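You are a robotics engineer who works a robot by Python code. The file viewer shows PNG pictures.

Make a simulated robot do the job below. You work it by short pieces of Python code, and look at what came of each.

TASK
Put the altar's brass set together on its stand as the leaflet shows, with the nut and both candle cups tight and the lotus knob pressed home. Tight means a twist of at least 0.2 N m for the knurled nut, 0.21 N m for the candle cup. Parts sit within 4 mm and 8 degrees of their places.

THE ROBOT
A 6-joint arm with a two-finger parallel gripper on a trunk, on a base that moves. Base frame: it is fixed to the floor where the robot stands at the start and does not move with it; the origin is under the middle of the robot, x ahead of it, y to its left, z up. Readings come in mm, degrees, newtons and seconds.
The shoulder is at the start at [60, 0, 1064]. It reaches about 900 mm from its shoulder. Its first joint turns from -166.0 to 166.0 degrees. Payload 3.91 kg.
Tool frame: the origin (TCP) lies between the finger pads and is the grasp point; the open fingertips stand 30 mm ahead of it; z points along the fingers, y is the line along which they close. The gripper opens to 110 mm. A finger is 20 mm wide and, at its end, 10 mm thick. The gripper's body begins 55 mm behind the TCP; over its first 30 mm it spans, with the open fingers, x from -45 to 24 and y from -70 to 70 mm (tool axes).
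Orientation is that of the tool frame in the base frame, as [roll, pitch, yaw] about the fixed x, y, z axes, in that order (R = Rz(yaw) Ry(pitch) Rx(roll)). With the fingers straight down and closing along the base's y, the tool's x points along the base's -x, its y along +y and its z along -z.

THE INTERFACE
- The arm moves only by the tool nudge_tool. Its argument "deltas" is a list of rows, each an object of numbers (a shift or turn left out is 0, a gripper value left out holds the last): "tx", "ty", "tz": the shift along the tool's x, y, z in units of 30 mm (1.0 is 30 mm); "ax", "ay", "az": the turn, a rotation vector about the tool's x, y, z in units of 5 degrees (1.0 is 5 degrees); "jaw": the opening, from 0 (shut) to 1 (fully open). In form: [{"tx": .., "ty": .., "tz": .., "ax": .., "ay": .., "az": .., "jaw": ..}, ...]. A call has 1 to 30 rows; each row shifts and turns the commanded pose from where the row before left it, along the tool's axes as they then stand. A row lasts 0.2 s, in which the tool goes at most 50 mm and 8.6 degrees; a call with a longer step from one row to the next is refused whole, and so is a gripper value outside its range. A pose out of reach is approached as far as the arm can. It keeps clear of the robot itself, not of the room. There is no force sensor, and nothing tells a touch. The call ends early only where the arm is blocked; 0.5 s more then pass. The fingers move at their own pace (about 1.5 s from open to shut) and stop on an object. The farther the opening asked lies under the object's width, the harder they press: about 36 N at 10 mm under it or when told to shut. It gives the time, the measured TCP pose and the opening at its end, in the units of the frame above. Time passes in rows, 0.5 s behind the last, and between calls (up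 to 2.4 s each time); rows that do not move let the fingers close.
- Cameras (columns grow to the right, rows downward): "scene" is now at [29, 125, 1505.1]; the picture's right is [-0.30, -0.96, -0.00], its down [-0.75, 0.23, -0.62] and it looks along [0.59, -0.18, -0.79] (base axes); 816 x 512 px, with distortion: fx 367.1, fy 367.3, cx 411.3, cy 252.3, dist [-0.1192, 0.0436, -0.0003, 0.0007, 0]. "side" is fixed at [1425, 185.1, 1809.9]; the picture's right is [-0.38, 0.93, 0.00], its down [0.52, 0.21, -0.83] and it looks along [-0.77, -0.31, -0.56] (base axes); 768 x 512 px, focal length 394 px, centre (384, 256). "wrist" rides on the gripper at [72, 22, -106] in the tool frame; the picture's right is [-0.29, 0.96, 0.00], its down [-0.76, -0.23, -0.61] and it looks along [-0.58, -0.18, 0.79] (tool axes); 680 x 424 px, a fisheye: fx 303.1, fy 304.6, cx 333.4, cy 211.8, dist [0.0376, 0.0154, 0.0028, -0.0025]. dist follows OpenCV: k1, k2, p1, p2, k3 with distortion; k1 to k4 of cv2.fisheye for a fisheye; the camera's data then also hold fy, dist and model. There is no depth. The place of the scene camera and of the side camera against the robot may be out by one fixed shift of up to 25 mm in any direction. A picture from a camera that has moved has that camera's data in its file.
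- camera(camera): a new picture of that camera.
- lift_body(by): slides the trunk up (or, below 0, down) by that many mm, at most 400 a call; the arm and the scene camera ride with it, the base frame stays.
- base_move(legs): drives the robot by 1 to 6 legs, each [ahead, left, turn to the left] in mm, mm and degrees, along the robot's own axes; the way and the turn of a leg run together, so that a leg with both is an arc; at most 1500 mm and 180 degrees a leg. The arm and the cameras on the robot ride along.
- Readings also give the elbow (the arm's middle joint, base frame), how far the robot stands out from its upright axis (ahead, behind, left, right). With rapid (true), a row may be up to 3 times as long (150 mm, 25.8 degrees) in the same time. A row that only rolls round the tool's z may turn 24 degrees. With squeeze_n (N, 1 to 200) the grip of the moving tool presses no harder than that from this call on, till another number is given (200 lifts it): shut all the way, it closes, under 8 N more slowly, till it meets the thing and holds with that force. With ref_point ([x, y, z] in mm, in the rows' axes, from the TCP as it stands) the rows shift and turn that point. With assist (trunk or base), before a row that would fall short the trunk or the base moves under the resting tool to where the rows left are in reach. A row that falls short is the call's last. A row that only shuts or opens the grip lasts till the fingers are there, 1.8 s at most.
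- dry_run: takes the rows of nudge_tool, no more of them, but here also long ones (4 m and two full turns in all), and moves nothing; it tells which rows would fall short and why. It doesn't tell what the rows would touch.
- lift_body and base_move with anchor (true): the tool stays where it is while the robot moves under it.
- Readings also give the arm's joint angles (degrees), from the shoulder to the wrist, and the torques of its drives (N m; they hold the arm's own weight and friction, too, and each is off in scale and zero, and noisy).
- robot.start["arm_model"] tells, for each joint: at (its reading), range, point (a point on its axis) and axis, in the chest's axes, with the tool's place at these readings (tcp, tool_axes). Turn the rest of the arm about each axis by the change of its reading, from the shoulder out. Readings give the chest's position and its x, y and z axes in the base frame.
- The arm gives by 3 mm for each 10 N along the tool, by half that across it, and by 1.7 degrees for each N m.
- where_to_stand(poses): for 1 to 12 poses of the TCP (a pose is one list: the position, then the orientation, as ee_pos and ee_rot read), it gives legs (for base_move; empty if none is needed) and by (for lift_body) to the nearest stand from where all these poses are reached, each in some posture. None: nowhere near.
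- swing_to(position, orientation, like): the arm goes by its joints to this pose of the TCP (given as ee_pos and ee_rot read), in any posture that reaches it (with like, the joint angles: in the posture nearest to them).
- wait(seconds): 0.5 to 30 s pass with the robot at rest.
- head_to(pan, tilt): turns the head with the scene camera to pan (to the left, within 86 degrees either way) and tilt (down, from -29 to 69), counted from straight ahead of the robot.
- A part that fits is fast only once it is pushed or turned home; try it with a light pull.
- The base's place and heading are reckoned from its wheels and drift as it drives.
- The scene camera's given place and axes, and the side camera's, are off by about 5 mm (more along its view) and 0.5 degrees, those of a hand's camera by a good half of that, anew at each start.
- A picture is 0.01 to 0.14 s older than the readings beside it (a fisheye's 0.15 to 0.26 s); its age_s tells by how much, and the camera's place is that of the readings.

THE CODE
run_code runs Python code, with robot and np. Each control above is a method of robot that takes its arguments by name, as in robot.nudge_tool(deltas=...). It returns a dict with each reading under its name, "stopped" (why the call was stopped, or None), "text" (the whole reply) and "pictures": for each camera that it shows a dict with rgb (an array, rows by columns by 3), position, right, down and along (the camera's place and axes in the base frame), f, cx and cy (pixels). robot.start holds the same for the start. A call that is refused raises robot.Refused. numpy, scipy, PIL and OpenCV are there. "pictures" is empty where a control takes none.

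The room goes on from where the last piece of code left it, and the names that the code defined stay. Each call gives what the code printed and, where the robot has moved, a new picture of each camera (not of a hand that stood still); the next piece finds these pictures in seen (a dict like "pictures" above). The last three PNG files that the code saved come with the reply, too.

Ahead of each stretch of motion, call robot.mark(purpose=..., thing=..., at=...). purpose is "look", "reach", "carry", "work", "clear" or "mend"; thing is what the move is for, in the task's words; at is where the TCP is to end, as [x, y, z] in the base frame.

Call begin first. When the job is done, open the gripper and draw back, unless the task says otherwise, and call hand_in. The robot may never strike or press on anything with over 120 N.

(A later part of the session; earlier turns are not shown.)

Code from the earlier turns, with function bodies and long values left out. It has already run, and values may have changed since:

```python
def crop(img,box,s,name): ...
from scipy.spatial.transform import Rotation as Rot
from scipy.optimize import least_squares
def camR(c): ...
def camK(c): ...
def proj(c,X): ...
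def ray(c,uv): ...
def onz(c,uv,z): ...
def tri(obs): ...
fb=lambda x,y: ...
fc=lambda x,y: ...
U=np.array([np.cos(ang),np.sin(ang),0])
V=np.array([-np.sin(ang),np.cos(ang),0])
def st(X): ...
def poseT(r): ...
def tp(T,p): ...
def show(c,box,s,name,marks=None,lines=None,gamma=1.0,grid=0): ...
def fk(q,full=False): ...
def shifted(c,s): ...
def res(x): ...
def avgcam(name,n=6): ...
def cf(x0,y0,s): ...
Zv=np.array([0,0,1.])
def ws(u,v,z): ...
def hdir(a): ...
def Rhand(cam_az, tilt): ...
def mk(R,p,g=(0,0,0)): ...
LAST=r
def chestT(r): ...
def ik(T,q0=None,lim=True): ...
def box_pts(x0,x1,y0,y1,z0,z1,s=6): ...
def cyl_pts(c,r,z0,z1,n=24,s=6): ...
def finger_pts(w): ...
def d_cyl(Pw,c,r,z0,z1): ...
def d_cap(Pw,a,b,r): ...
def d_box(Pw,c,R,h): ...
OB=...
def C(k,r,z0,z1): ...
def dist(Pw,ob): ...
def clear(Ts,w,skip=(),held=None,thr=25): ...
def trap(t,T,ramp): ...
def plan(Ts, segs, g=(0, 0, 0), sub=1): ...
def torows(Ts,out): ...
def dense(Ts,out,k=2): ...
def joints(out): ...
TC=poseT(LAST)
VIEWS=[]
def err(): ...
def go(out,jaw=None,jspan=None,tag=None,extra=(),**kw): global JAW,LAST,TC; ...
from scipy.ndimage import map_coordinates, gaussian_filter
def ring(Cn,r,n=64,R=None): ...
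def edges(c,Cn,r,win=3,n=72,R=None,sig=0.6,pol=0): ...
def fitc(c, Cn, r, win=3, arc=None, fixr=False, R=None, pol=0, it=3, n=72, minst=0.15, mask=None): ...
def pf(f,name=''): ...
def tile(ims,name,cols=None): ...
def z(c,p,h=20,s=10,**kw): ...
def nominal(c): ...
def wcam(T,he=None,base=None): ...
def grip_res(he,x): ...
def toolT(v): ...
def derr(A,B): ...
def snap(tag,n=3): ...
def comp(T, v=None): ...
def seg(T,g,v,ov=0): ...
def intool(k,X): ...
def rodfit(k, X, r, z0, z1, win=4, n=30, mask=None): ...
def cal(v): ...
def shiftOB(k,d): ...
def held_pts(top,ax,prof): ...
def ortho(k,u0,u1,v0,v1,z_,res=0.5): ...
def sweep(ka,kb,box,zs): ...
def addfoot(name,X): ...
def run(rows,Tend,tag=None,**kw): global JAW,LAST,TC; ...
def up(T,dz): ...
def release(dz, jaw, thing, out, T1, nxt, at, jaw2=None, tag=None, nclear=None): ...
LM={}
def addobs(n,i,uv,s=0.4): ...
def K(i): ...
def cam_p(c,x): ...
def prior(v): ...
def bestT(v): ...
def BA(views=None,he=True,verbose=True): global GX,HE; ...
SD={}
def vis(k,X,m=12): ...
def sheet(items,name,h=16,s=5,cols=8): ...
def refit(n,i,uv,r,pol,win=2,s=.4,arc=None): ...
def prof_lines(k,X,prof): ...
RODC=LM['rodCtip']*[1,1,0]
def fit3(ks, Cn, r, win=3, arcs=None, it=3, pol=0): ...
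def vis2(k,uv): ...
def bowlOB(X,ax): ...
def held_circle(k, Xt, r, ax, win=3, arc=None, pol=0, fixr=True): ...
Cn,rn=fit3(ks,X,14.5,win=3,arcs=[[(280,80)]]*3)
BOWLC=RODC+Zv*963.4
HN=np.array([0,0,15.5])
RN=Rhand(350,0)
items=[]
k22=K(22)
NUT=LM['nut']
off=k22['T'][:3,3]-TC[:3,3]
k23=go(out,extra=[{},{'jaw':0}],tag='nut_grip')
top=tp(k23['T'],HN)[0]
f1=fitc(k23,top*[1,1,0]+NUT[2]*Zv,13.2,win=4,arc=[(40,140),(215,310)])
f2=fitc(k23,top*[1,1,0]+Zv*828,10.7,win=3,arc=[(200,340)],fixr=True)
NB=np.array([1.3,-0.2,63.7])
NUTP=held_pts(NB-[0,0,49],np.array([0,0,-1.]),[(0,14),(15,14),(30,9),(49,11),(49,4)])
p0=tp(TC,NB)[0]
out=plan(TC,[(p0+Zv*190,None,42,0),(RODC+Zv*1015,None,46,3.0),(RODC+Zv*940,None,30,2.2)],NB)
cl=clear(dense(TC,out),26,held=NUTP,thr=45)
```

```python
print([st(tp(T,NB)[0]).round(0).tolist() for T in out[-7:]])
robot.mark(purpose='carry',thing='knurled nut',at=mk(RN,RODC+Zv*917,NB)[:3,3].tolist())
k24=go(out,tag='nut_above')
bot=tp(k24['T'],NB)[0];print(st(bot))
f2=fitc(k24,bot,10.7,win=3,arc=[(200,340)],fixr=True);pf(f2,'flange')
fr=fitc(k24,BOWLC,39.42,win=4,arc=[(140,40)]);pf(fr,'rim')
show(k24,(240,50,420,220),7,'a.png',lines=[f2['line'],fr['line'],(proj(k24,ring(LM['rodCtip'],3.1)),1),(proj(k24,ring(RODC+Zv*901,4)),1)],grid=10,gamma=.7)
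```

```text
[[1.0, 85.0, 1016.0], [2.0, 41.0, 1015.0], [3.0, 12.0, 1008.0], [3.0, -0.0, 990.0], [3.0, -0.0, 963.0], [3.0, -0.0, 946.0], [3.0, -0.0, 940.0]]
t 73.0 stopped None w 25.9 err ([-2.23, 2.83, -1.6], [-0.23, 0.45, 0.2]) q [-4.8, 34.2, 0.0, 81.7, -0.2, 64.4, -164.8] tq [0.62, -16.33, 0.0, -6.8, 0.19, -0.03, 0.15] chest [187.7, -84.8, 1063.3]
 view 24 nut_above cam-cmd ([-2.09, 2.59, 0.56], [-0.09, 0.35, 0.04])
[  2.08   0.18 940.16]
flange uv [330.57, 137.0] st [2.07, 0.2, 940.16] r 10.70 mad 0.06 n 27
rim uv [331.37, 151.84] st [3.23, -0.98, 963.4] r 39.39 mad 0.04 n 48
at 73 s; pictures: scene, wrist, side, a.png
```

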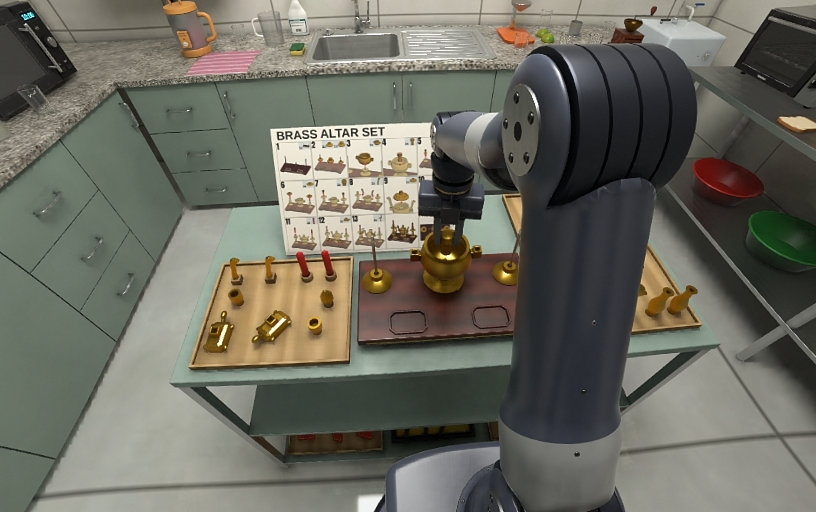

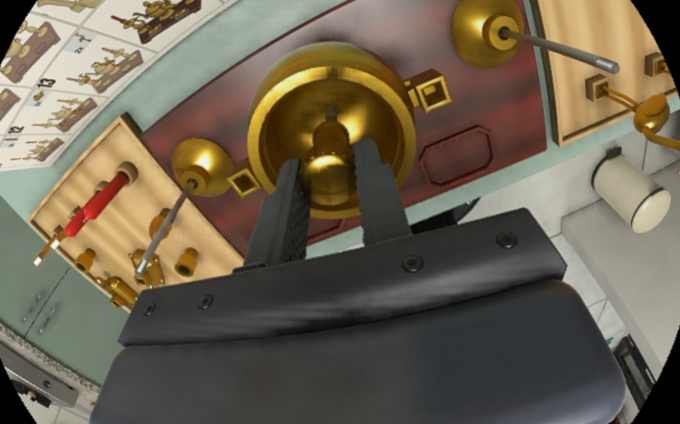

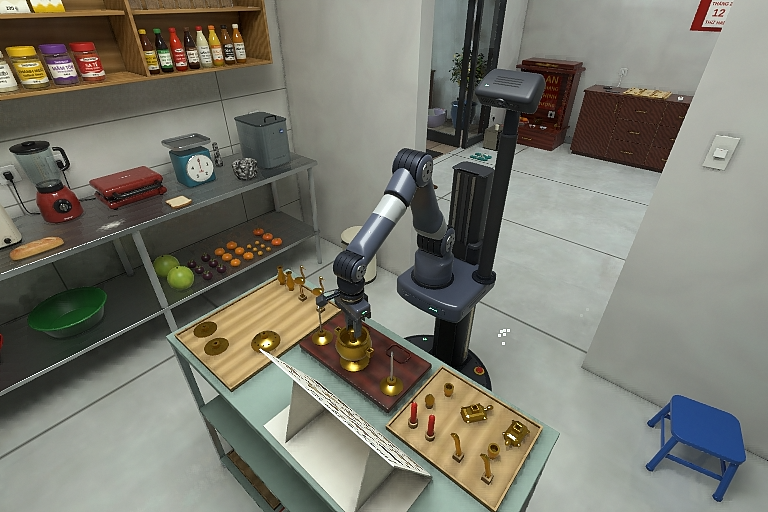

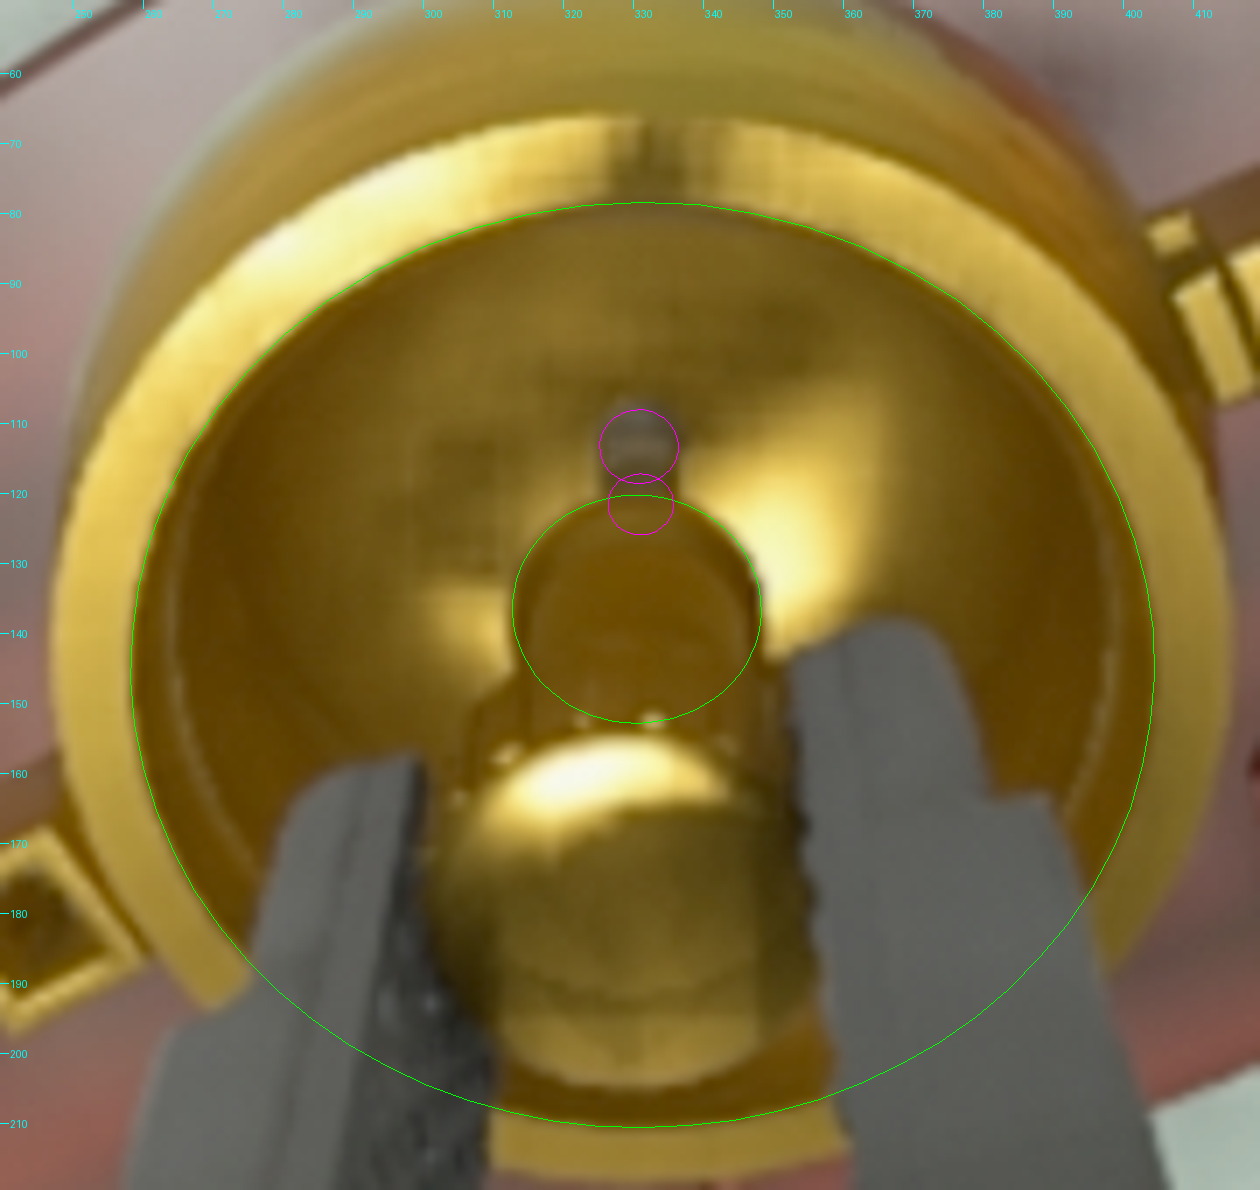

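```python
p0=tp(TC,NB)[0]; p1=p0+U*1.1-V*0.9; p1[2]=913.5
out=plan(TC,[(p1+Zv*9,None,10,0),(p1,None,4,1.2)],NB)
k25=go(out,tag='nut_on')
def rimcheck(k):
    fr=fitc(k,BOWLC,39.42,win=5,arc=[(170,20)]); Cn=k['position']+(fr['C']-k['position'])*39.42/fr['r']; print('rim in tool',intool(k,Cn),'world',st(Cn),'mad %.2f'%fr['mad'],fr['n']); return intool(k,Cn)
rimcheck(k24);rimcheck(k25)
bot=tp(k25['T'],NB)[0];print(st(bot))
f2=fitc(k25,bot,10.7,win=3,arc=[(200,340)],fixr=True);pf(f2,'flange')
show(k25,(240,70,420,240),5,'a.png',lines=[f2['line']],grid=10,gamma=.7)
```

```text
t 74.8 stopped None w 25.9 err ([-1.0, 1.75, 0.3], [-0.23, 0.45, 0.0]) q [-4.7, 36.7, 0.0, 82.7, -0.1, 61.2, -164.9] tq [0.43, -15.77, -0.07, -7.19, 0.06, -0.42, 0.15] chest [187.5, -84.7, 1063.3]
 view 25 nut_on cam-cmd ([-0.58, 2.77, 0.84], [-0.23, 0.65, 0.07])
rim in tool [ 2.44  0.83 40.62] world [  3.18  -0.96 963.24] mad 0.05 43
rim in tool [ 0.93 -0.04 14.72] world [  3.7   -0.9  963.13] mad 0.04 42
[  3.63  -0.99 914.15]
flange uv [330.86, 136.27] st [3.97, -1.36, 914.15] r 10.70 mad 0.10 n 26
at 75 s; pictures: scene, wrist, side, a.png
```

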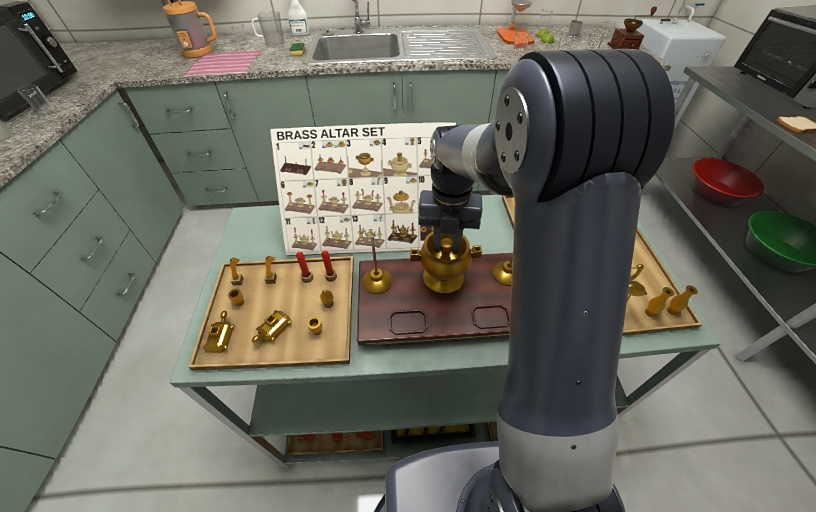

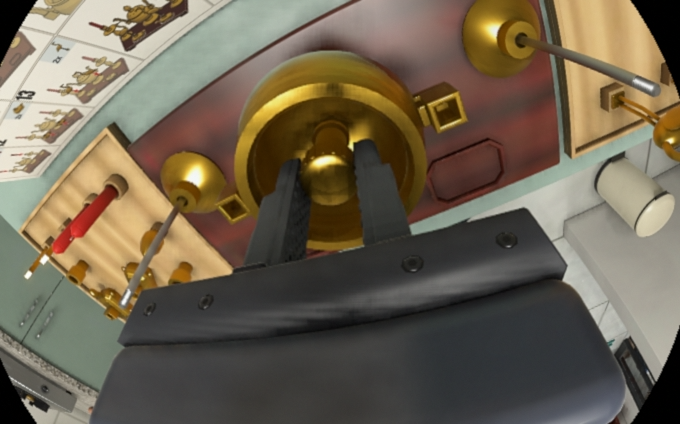

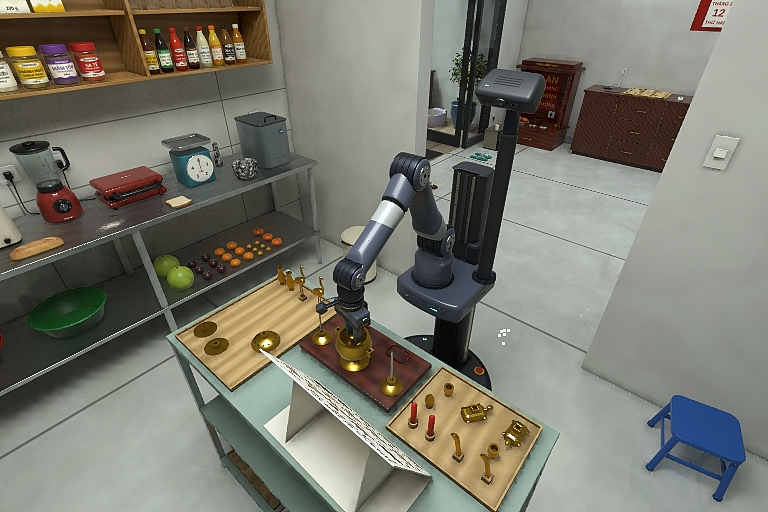

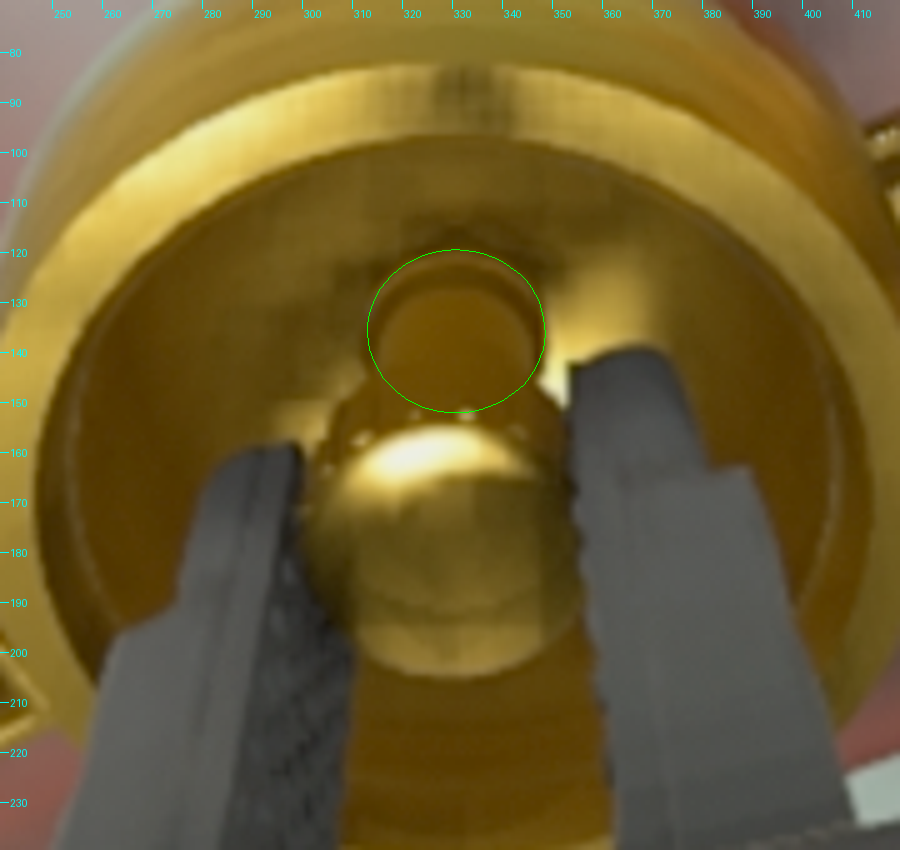

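```python
p0=tp(TC,NB)[0]
out=plan(TC,[(p0-Zv*5,None,4,0)],NB)
k26=go(out,tag='nut_on2')
rimcheck(k26)
bot=tp(k26['T'],NB)[0];print(st(bot))
f2=fitc(k26,bot,10.7,win=3,arc=[(200,340)],fixr=True);pf(f2,'flange')
```

```text
t 76.0 stopped None w 25.9 err ([-2.24, 1.04, -1.9], [0.02, 0.1, 0.1]) q [-4.6, 36.9, 0.0, 83.6, 0.1, 59.6, -165.1] tq [1.7, -17.38, 0.07, -7.3, -0.17, -0.4, 0.07] chest [187.7, -84.6, 1063.2]
 view 26 nut_on2 cam-cmd ([-3.73, 2.5, -0.12], [-0.01, 0.24, 0.1])
rim in tool [1.42 0.19 8.66] world [  3.28  -1.36 963.49] mad 0.05 42
[  3.06  -0.96 908.45]
flange uv [330.96, 136.3] st [3.35, -1.37, 908.45] r 10.70 mad 0.12 n 27
at 76 s; pictures: scene, wrist, side
```

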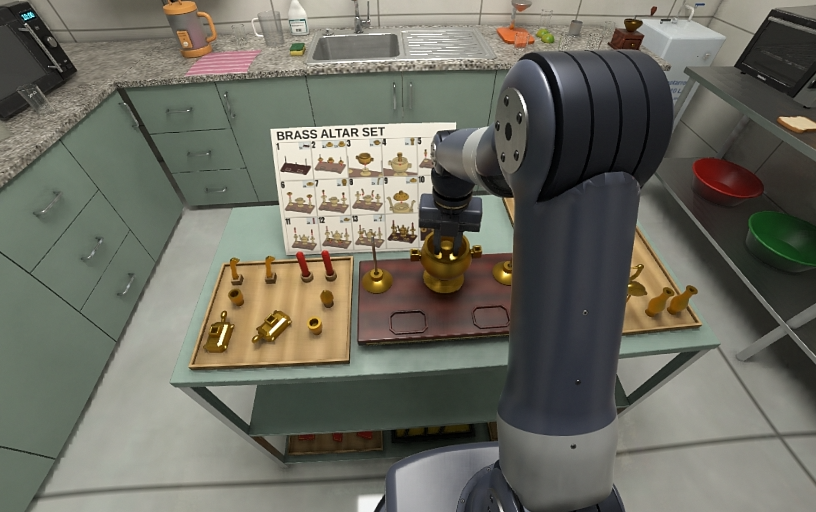

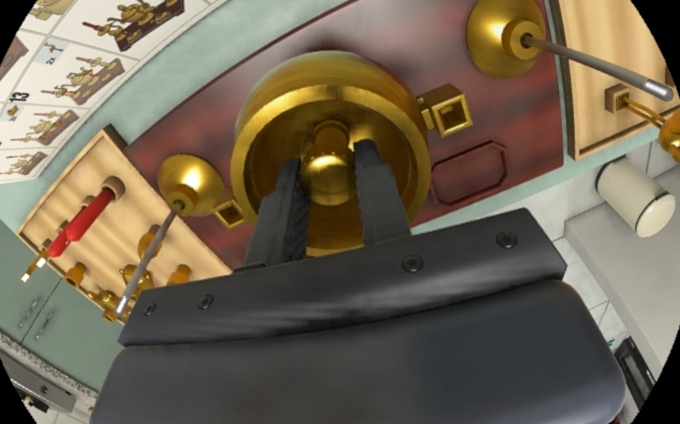

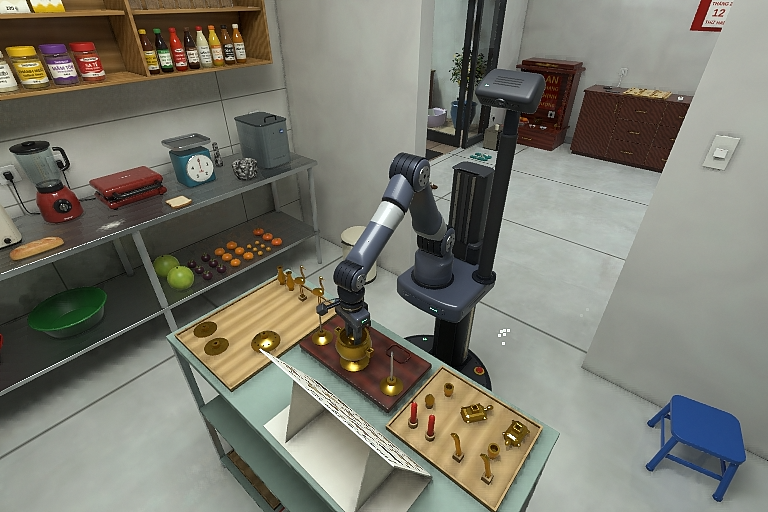

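```python
p0=tp(TC,NB)[0]
out=plan(TC,[(p0-Zv*5,None,4,0)],NB)
k27=go(out,tag='nut_on3')
rimcheck(k27)
bot=tp(k27['T'],NB)[0];print(st(bot))
f2=fitc(k27,bot,10.7,win=3,arc=[(200,340)],fixr=True);pf(f2,'flange'); print(LAST['text'])
```

```text
t 76.9 stopped None w 25.9 err ([-2.62, 0.91, -1.2], [-0.0, 0.0, 0.1]) q [-4.6, 37.2, 0.0, 84.1, 0.1, 58.6, -165.1] tq [1.36, -17.28, 0.12, -7.46, -0.31, -0.12, 0.15] chest [187.8, -84.7, 1063.2]
 view 27 nut_on3 cam-cmd ([-2.02, 2.72, -0.68], [0.12, 0.12, 0.08])
rim in tool [1.54 0.25 4.23] world [  3.71  -1.42 962.95] mad 0.06 41
[  3.48  -0.88 903.48]
flange uv [331.29, 137.18] st [3.17, -1.2, 903.48] r 10.70 mad 0.07 n 26
time_s: 76.9
ee_pos: [699.5, -208.8, 966.0]
ee_rot: [180.0, 0.0, -27.9]
width: 25.9
joint angles: [-4.6, 37.2, 0.0, 84.1, 0.1, 58.6, -165.1]
joint torques: [1.36, -17.28, 0.12, -7.46, -0.31, -0.12, 0.15]
elbow: [430.8, -147.9, 1373.3]
joints allow a turn about the tool's z of: [330.0, 0.0]
trunk travel left (down, up): [-504.0, 86.0]
robot x, y, heading: [186.2, -85.6, -17.9]
stands out: [621.0, 296.0, 296.0, 296.0]
chest position: [187.8, -84.7, 1063.2]
chest axes: [[0.953, -0.3031, -0.0009], [0.3031, 0.953, -0.0007], [0.0011, 0.0003, 1.0]]
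head pan, tilt: [-4.0, 48.0]
at 77 s; pictures: scene, wrist, side
```

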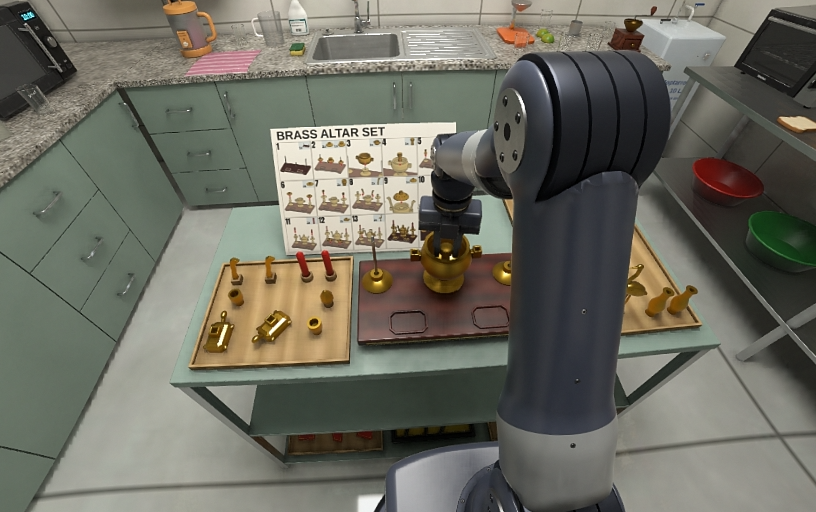

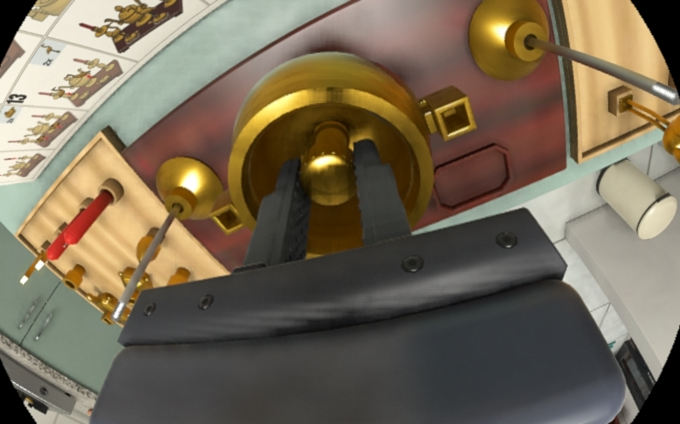

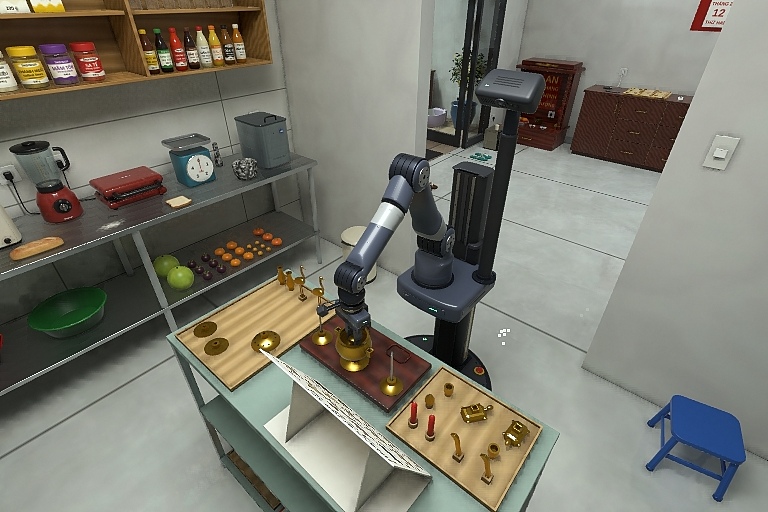

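```python
robot.mark(purpose='work',thing='knurled nut',at=(TC[:3,3]-Zv*4).tolist())
p0=tp(TC,NB)[0]
out=plan(TC,[(p0-Zv*4,None,4,0)],NB)
k28=go(out,tag='nut_press',squeeze_n=17)
rimcheck(k28)
f2=fitc(k28,tp(k28['T'],NB)[0],10.7,win=3,arc=[(200,340)],fixr=True);pf(f2,'flange')
rows=[{'az':4.7}]*14
try: print(robot.dry_run(deltas=rows,ref_point=[1.2,0,0])['text'])
except Exception as e: print('ERR',e)
```

```text
t 77.4 stopped None w 26.3 err ([-2.62, 0.91, 2.8], [-0.0, 0.0, 0.1]) q [-4.7, 37.4, 0.0, 83.9, 0.0, 58.7, -165.1] tq [0.0, -13.1, 0.13, -6.08, 0.27, -0.85, 0.14] chest [184.6, -84.9, 1064.2]
 view 28 nut_press cam-cmd ([-2.02, 2.68, 3.35], [0.09, 0.17, 0.08])
rim in tool [2.08 0.31 3.26] world [  3.34  -1.08 963.91] mad 0.04 42
flange uv [331.65, 137.24] st [2.12, -0.9, 903.48] r 10.70 mad 0.12 n 21
every row is in reach
at 77 s; pictures: scene, wrist, side
```

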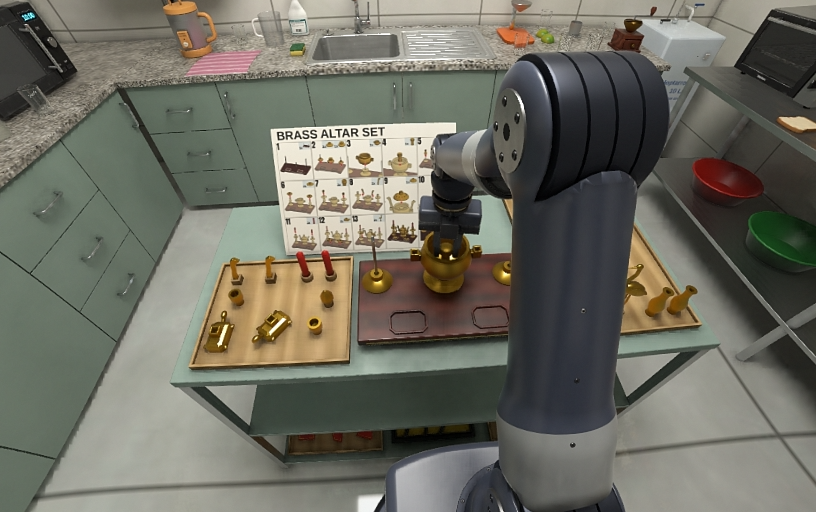

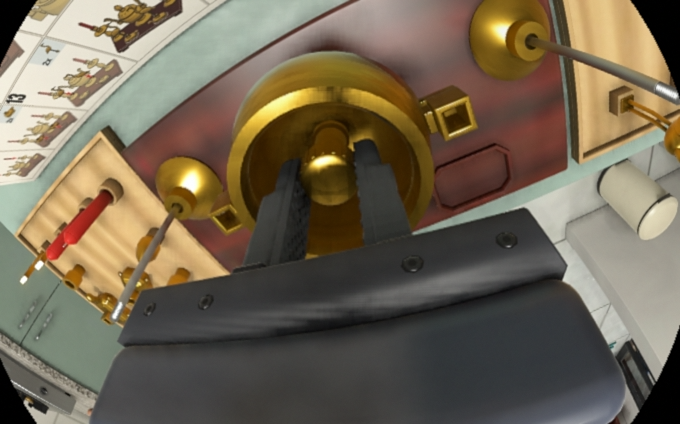

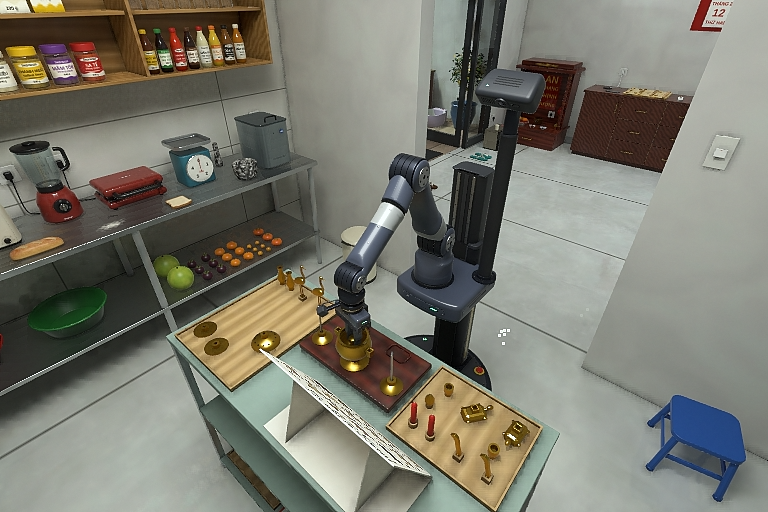

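```python
def rollT(T,deg,ref):
    A=np.eye(4);A[:3,:3]=Rot.from_euler('z',deg,degrees=True).as_matrix();A[:3,3]=np.array(ref)-A[:3,:3]@np.array(ref,float);return T@A
def rollrows(deg,vmax=23.5,ease=(.5,.5)):
    w=[ease[0]]+[1.]*max(0,int(np.ceil(abs(deg)/vmax-sum(ease))))+[ease[1]]; w=np.array(w); return [{'az':float(x)} for x in w/w.sum()*deg/5]
def turn(deg,ref=(0,0,0),tag=None,pre=(),post=(),vmax=23.5,**kw):
    if np.any(ref): kw['ref_point']=[float(x) for x in ref]
    return run(list(pre)+rollrows(deg,vmax)+list(post),rollT(TC,deg,ref),tag,**kw)
k29=turn(165,(1.4,0,0),'nut_t1')
rimcheck(k29)
f2=fitc(k29,tp(k29['T'],NB)[0],10.7,win=3,arc=[(200,340)],fixr=True);pf(f2,'flange')
show(k29,(170,40,500,270),3.5,'a.png',marks=proj(k29,[RODC+V*64+Zv*948,RODC-V*64+Zv*948]),gamma=.7)
```

```text
t 79.6 stopped None w 26.3 err ([-0.46, 0.74, 1.9], [-0.01, 0.1, 0.5]) q [-4.6, 37.9, 0.0, 83.1, 0.0, 58.9, -0.6] tq [1.15, -13.73, -0.18, -5.48, 0.13, -0.29, 0.13] chest [184.9, -84.9, 1064.0]
 view 29 nut_t1 cam-cmd ([-0.86, 1.69, 2.35], [0.04, -0.12, 0.58])
rim in tool [2.87 0.31 2.96] world [  2.87  -1.27 961.6 ] mad 0.05 42
flange uv [330.48, 136.5] st [4.17, -1.6, 900.86] r 10.70 mad 0.12 n 26
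at 80 s; pictures: scene, wrist, side, a.png
```

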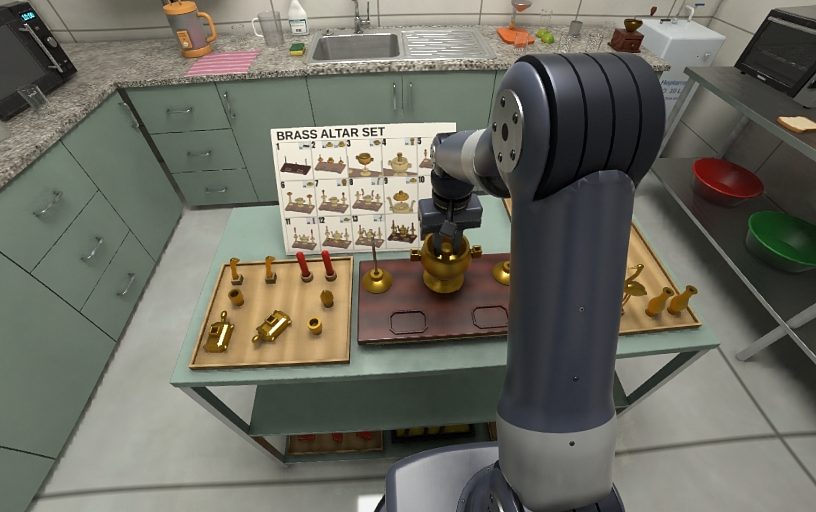

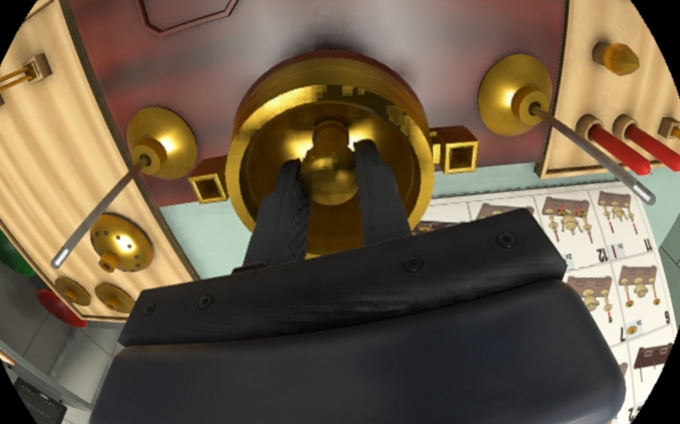

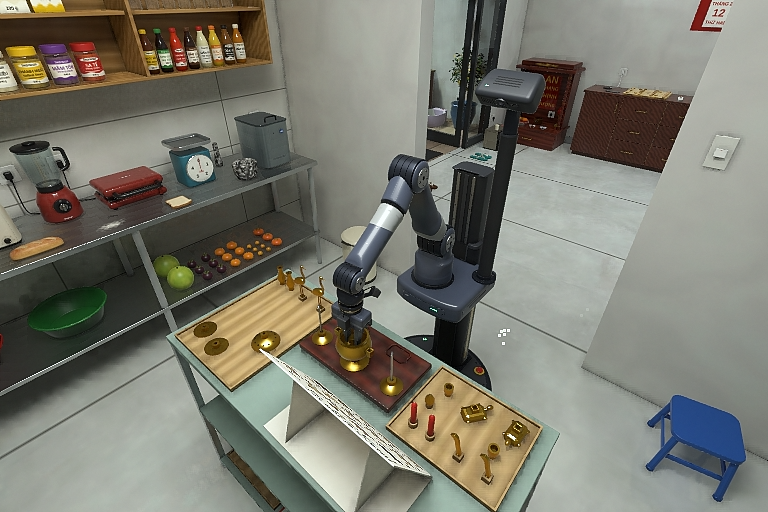

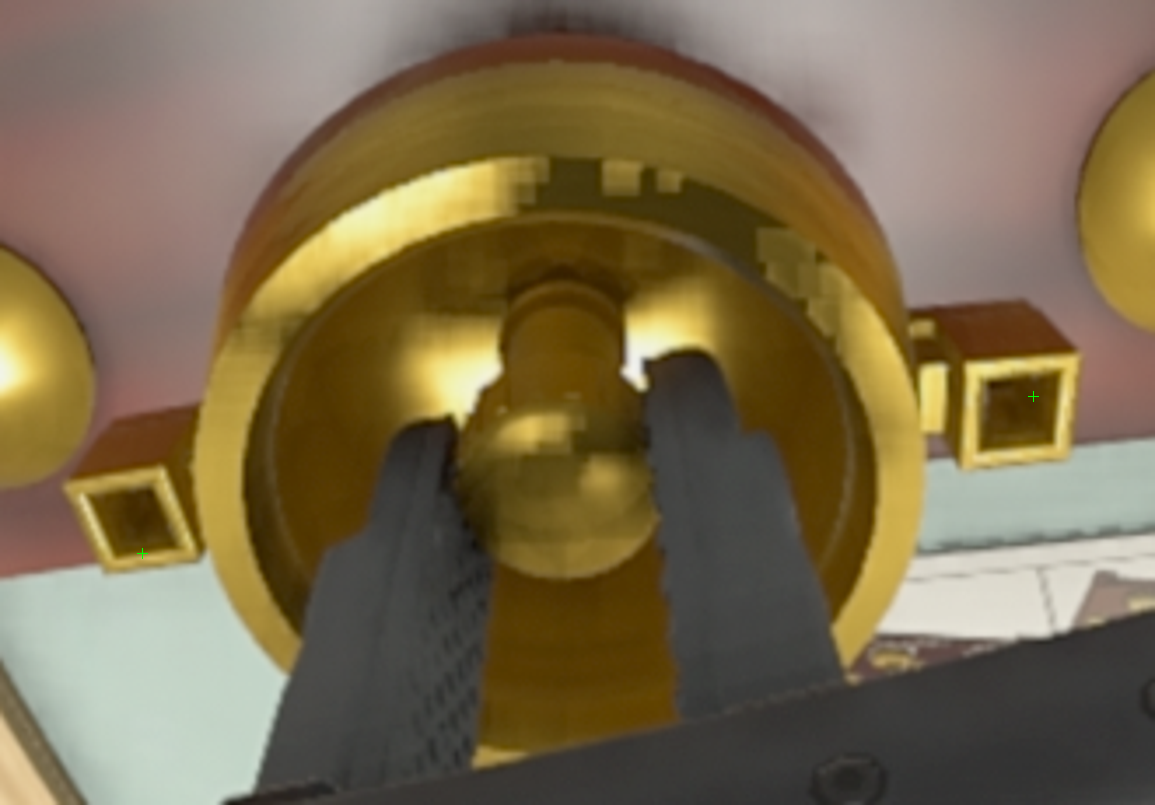

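```python
def sqpts(Cn,h,a,n=40,hv=None):
    e1=hdir(a);e2=hdir(a+90);hv=h if hv is None else hv; cs=[(1,1),(-1,1),(-1,-1),(1,-1),(1,1)]
    return np.array([Cn+e1*h*(c0[0]+(c1[0]-c0[0])*t)+e2*hv*(c0[1]+(c1[1]-c0[1])*t) for c0,c1 in zip(cs[:-1],cs[1:]) for t in np.linspace(0,1,n//4)])
def fitpoly(k,Pw,Nw,win=3,pol=0,mask=None,sig=.6):
    # edge search along world normals Nw at world points Pw; returns world offsets along Nw and weights
    img=gaussian_filter(np.sqrt(k['rgb'].astype(float)+4),(sig,sig,0))
    p=proj(k,Pw); Tn=np.cross(Zv,Nw); t=proj(k,Pw+Tn*.1)-p; t/=np.linalg.norm(t,axis=1)[:,None]; nn=np.c_[t[:,1],-t[:,0]]; dn=(proj(k,Pw+Nw*.1)-p)*10; sc=(dn*nn).sum(1); nn*=np.sign(sc)[:,None]; sc=np.abs(sc)
    s=np.arange(-win,win+.01,.1); Q=p[:,None,:]+nn[:,None,:]*s[None,:,None]
    smp=lambda Q:np.stack([map_coordinates(img[:,:,j],[Q[...,1],Q[...,0]],order=3,mode='nearest') for j in range(3)],-1)
    D=smp(Q+.5*nn[:,None,:])-smp(Q-.5*nn[:,None,:]); Gm=np.linalg.norm(D,axis=2)
    if pol: Gm=Gm*(np.sign(D.sum(2))==pol)
    i=Gm.argmax(1); w=Gm[np.arange(len(p)),i]*((i>0)&(i<len(s)-1))*np.array([vis2(k,q) for q in p])
    if mask is not None: w=w*mask(p)
    return s[i]/sc,w
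def fitsq(k,Cn,h,a,win=3,pol=0,sides=(0,1,2,3),hv=None,fix=False,it=3,mask=None):
    Cn=np.array(Cn,float); hv=h if hv is None else hv
    for n_ in range(it):
        Pw=[];Nw=[];Lv=[];ID=[]
        for sd in sides:
            n=hdir(a+90*sd);t=hdir(a+90*sd+90); hh,ll=(h,hv) if sd%2==0 else (hv,h)
            for q in np.linspace(-.7,.7,9): Pw.append(Cn+n*hh+t*ll*q);Nw.append(n);Lv.append(ll*q);ID.append(sd%2)
        Pw,Nw,Lv,ID=map(np.array,(Pw,Nw,Lv,ID)); d,w=fitpoly(k,Pw,Nw,win if n_==0 else 1.8,pol,mask); m=w>.15
        sq=(h==hv)
        f=lambda x:np.r_[(Nw[m,:2]@x[:2]-np.radians(x[2])*Lv[m]+(0 if fix else np.where((ID[m]==0)|sq,x[3],x[4]))-d[m]),x*.01]
        s=least_squares(f,np.zeros(5),loss='cauchy',f_scale=.15); Cn[:2]+=s.x[:2]; a+=s.x[2]
        if not fix: h,hv=h+s.x[3],hv+(s.x[3] if sq else s.x[4])
    return dict(C=Cn,r=h,hv=hv,a=a,uv=proj(k,Cn)[0],mad=float(np.median(np.abs(s.fun[:-5]))),n=int(m.sum()),line=proj(k,sqpts(Cn,h,a,hv=hv)))
ims=[]
for i,(a,b) in {24:((243,181),(434,93)),25:((233,207),(451,109)),27:((226,219),(457,118)),28:((226,219),(457,118)),29:((208,188),(461,157))}.items():
    k=K(i); fs=[fitsq(k,onz(k,uv,947.5),6.2,90,win=3,pol=1) for uv in(a,b)]
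    d=st(fs[0]['C'])-st(fs[1]['C']); print(i,[(st(f['C']).tolist(),round(f['r'],2),round(f['a'],1),round(f['mad'],2)) for f in fs],np.degrees(np.arctan2(d[1],d[0]))%180)
    ims+=[z(k,f['uv'],22,5,grid=0,lines=[f['line']]) for f in fs]
tile(ims,'a.png',6)
```

```text
24 [([3.4257504102390244, 62.61231693664447, 947.5], np.float64(5.58), np.float64(90.8), 0.06), ([4.0119147749104425, -64.60843760048574, 947.5], np.float64(5.9), np.float64(90.6), 0.06)] 90.26398606633525
25 [([4.041760609751734, 62.27158291865015, 947.5], np.float64(5.48), np.float64(90.3), 0.06), ([4.525738508259447, -67.28898536103766, 947.5], np.float64(6.0), np.float64(90.0), 0.05)] 90.21402933275486
27 [([3.9839381949888493, 61.934252005885156, 947.5], np.float64(5.46), np.float64(89.6), 0.07), ([4.62971212085741, -64.93411780630356, 947.5], np.float64(5.74), np.float64(90.0), 0.04)] 90.29163928710955
28 [([3.0913973298730415, 62.88882294722429, 947.5], np.float64(5.41), np.float64(90.6), 0.06), ([3.697021509399849, -64.86450300170866, 947.5], np.float64(5.8), np.float64(90.2), 0.05)] 90.27161288575184
29 [([-2.0204878812915408, -63.72417510103971, 947.5], np.float64(5.53), np.float64(86.8), 0.05), ([5.392556578163969, 61.55780224867177, 947.5], np.float64(5.74), np.float64(87.5), 0.06)] 86.61370682214654
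at 80 s; pictures: a.png
```

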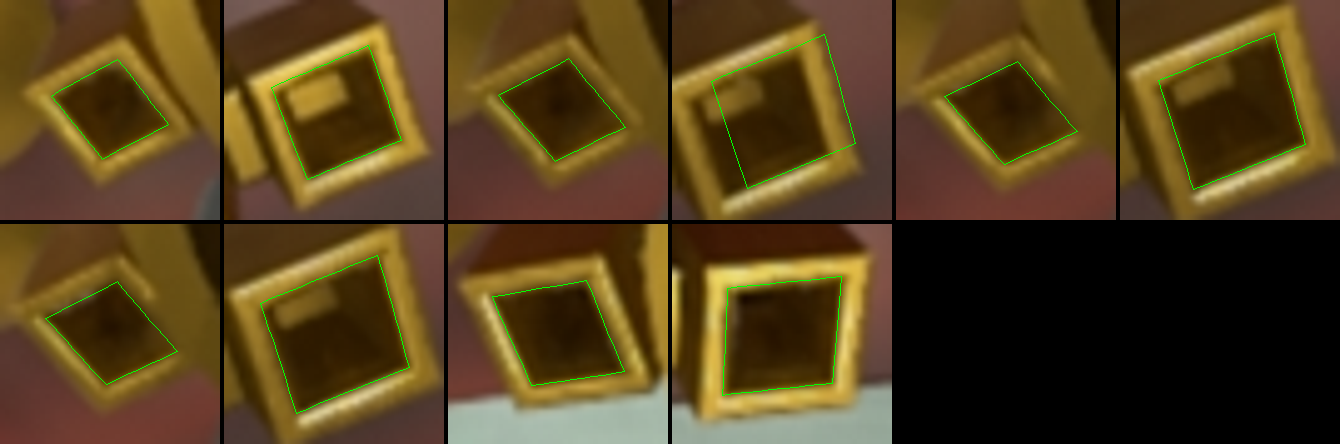

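```python
k29=K(29);k28=K(28)
tile([z(k,proj(k,LM[n])[0],15,7,marks=proj(k,LM[n])) for k in(k28,k29) for n in('rodLtip','rodRtip')],'a.png',4)
tile([z(K(i),(331,150),45,7,gamma=.6,grid=0) for i in(26,27,28,29)],'b.png',2)
for i in range(3):
    r=robot.wait(seconds=.5); print(r['joint torques'])
```

```text
[1.4, -13.96, -0.04, -5.41, -0.07, -0.33, 0.13]
[1.48, -14.11, 0.12, -5.19, 0.0, -0.31, 0.12]
[1.29, -14.13, -0.17, -5.12, -0.04, -0.34, 0.16]
at 81 s; pictures: scene, wrist, side, a.png, b.png
```

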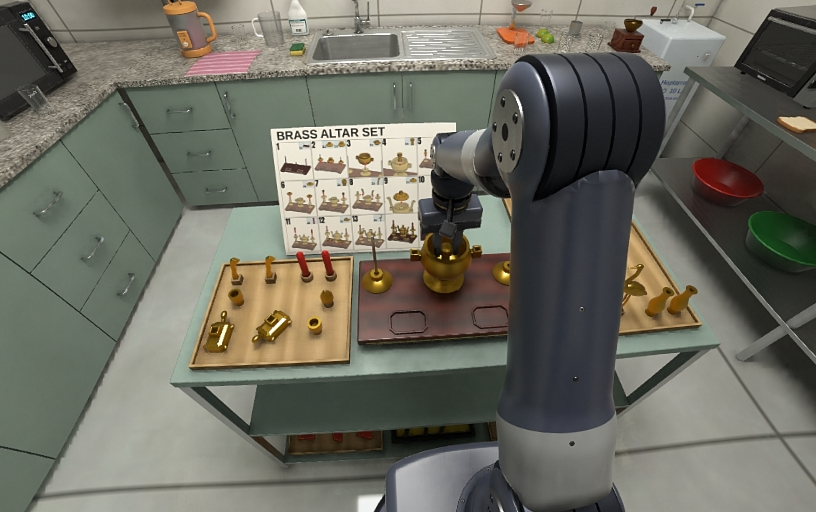

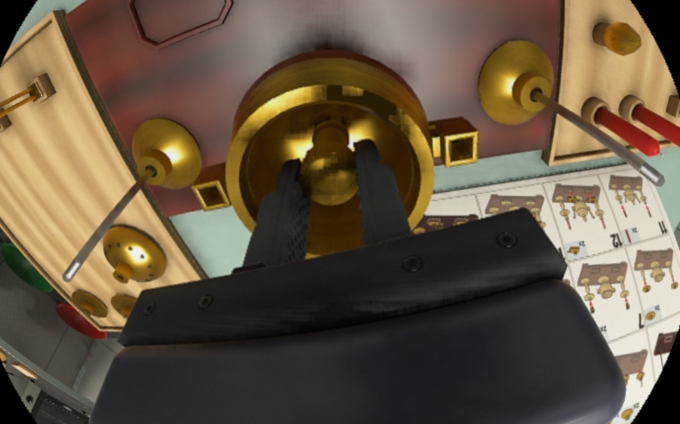

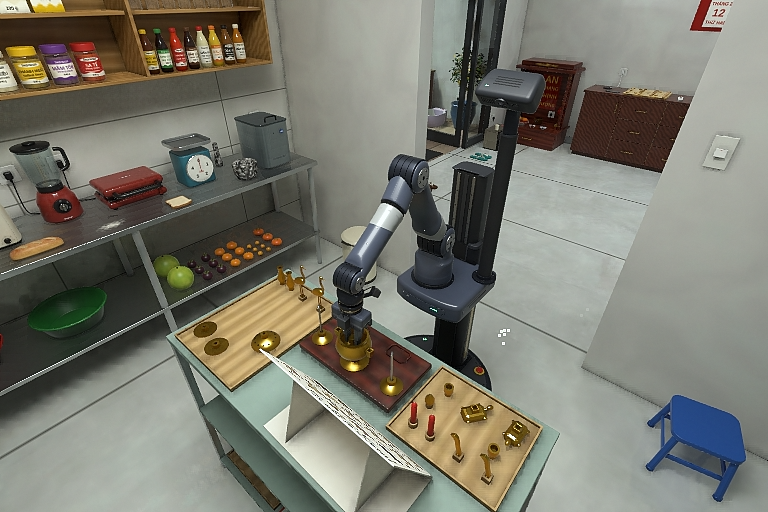

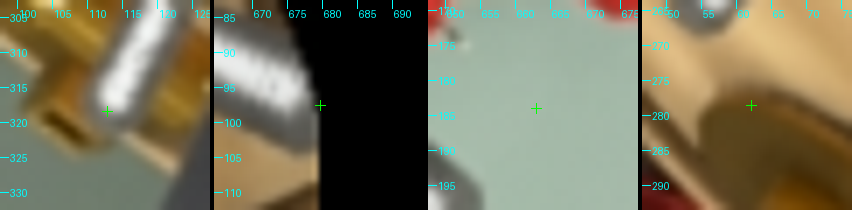

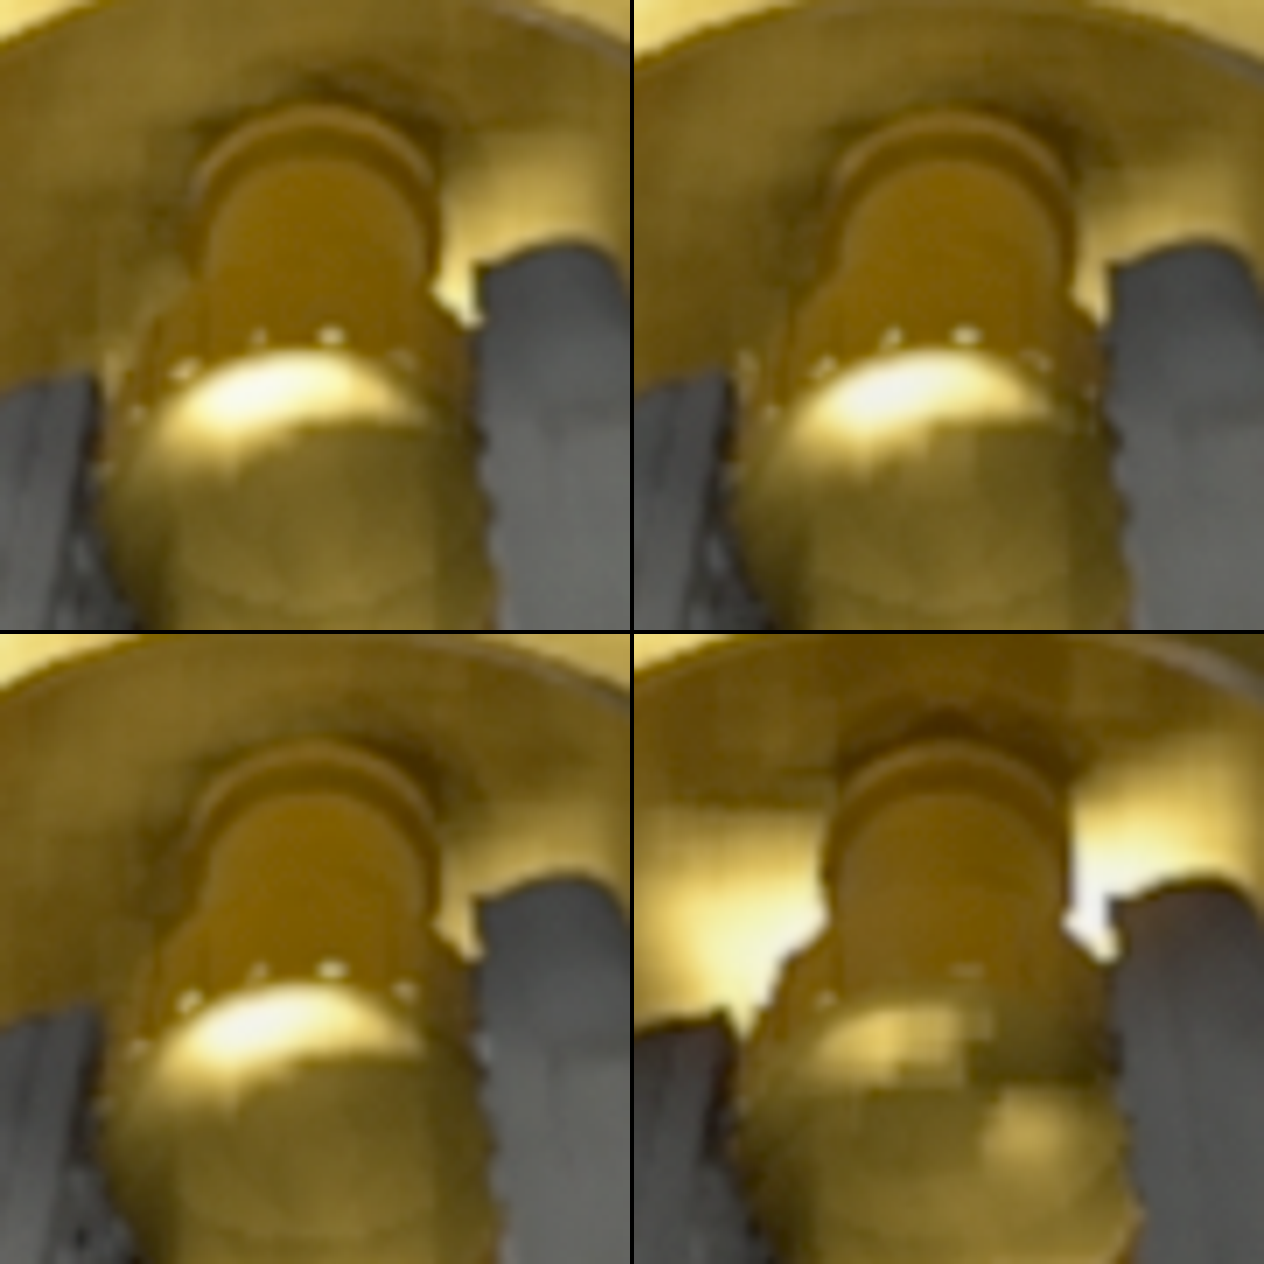

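```python
LAST=r; VIEWS[29]['stale']=True
k30=snap('nut_t1b')
def lugs(k,a0=90,zz=947.5,show_=None):
    fs=[fitsq(k,RODC+hdir(a0)*s*63.6+Zv*zz,5.7,a0,win=4,pol=1) for s in(1,-1)]
    d=st(fs[0]['C'])-st(fs[1]['C']); print('lugs',[(st(f['C']).round(1).tolist(),round(f['r'],2),round(f['a'],1),round(f['mad'],2)) for f in fs],'axis %.1f'%np.degrees(np.arctan2(d[1],d[0]))); return fs
fs=lugs(k30); rimcheck(k30)
tile([z(k30,f['uv'],22,6,grid=0,lines=[f['line']]) for f in fs]+[z(k30,proj(k30,LM[n])[0],22,6,grid=0,marks=proj(k30,LM[n])) for n in('rodLtip','rodRtip')],'a.png')
```

```text
view 30 nut_t1b cam-cmd ([-1.51, 1.94, 3.46], [0.05, -0.21, 0.11])
lugs [([2.4, 62.8, 947.5], np.float64(5.85), np.float64(90.5), 0.05), ([2.9, -64.9, 947.5], np.float64(5.63), np.float64(90.4), 0.06)] axis 90.2
rim in tool [2.92 0.27 2.88] world [  2.54  -1.04 963.85] mad 0.06 43
at 81 s; pictures: a.png
```

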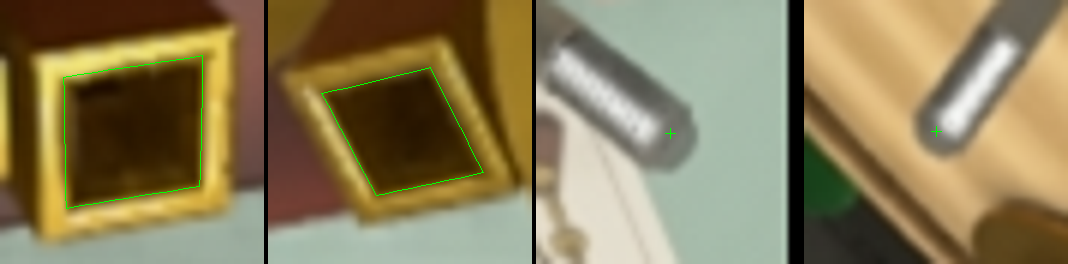

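```python
k31=turn(165,(1.6,0,0),'nut_t2',post=[{},{}])
rimcheck(k31); fs=lugs(k31); print(LAST['text'])
show(k31,(240,70,420,240),5,'a.png',gamma=.7)
```

```text
t 83.3 stopped None w 26.3 err ([-1.19, 1.24, 1.6], [-0.03, 0.09, 0.1]) q [-4.5, 37.5, 0.0, 83.9, 0.0, 58.7, 164.7] tq [1.0, -14.04, 0.01, -5.99, 0.16, -0.83, 0.12] chest [184.6, -84.9, 1064.0]
 view 31 nut_t2 cam-cmd ([-2.09, 1.37, 2.48], [-0.05, 0.28, 0.19])
rim in tool [2.07 0.1  2.21] world [  4.19  -1.34 962.3 ] mad 0.05 42
lugs [([5.0, 62.0, 947.5], np.float64(5.49), np.float64(89.0), 0.06), ([5.0, -64.5, 947.5], np.float64(5.44), np.float64(90.2), 0.04)] axis 90.0
time_s: 83.3
ee_pos: [700.4, -209.6, 964.8]
ee_rot: [-180.0, 0.1, 2.1]
width: 26.3
joint angles: [-4.5, 37.5, 0.0, 83.9, 0.0, 58.7, 164.7]
joint torques: [1.0, -14.04, 0.01, -5.99, 0.16, -0.83, 0.12]
elbow: [433.5, -148.9, 1369.4]
joints allow a turn about the tool's z of: [0.0, -330.0]
trunk travel left (down, up): [-504.0, 86.0]
robot x, y, heading: [186.2, -85.6, -17.9]
stands out: [629.0, 296.0, 296.0, 296.0]
chest position: [184.6, -84.9, 1064.0]
chest axes: [[0.953, -0.3031, -0.0002], [0.3031, 0.953, -0.0005], [0.0004, 0.0004, 1.0]]
head pan, tilt: [-4.0, 48.0]
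at 83 s; pictures: scene, wrist, side, a.png
```

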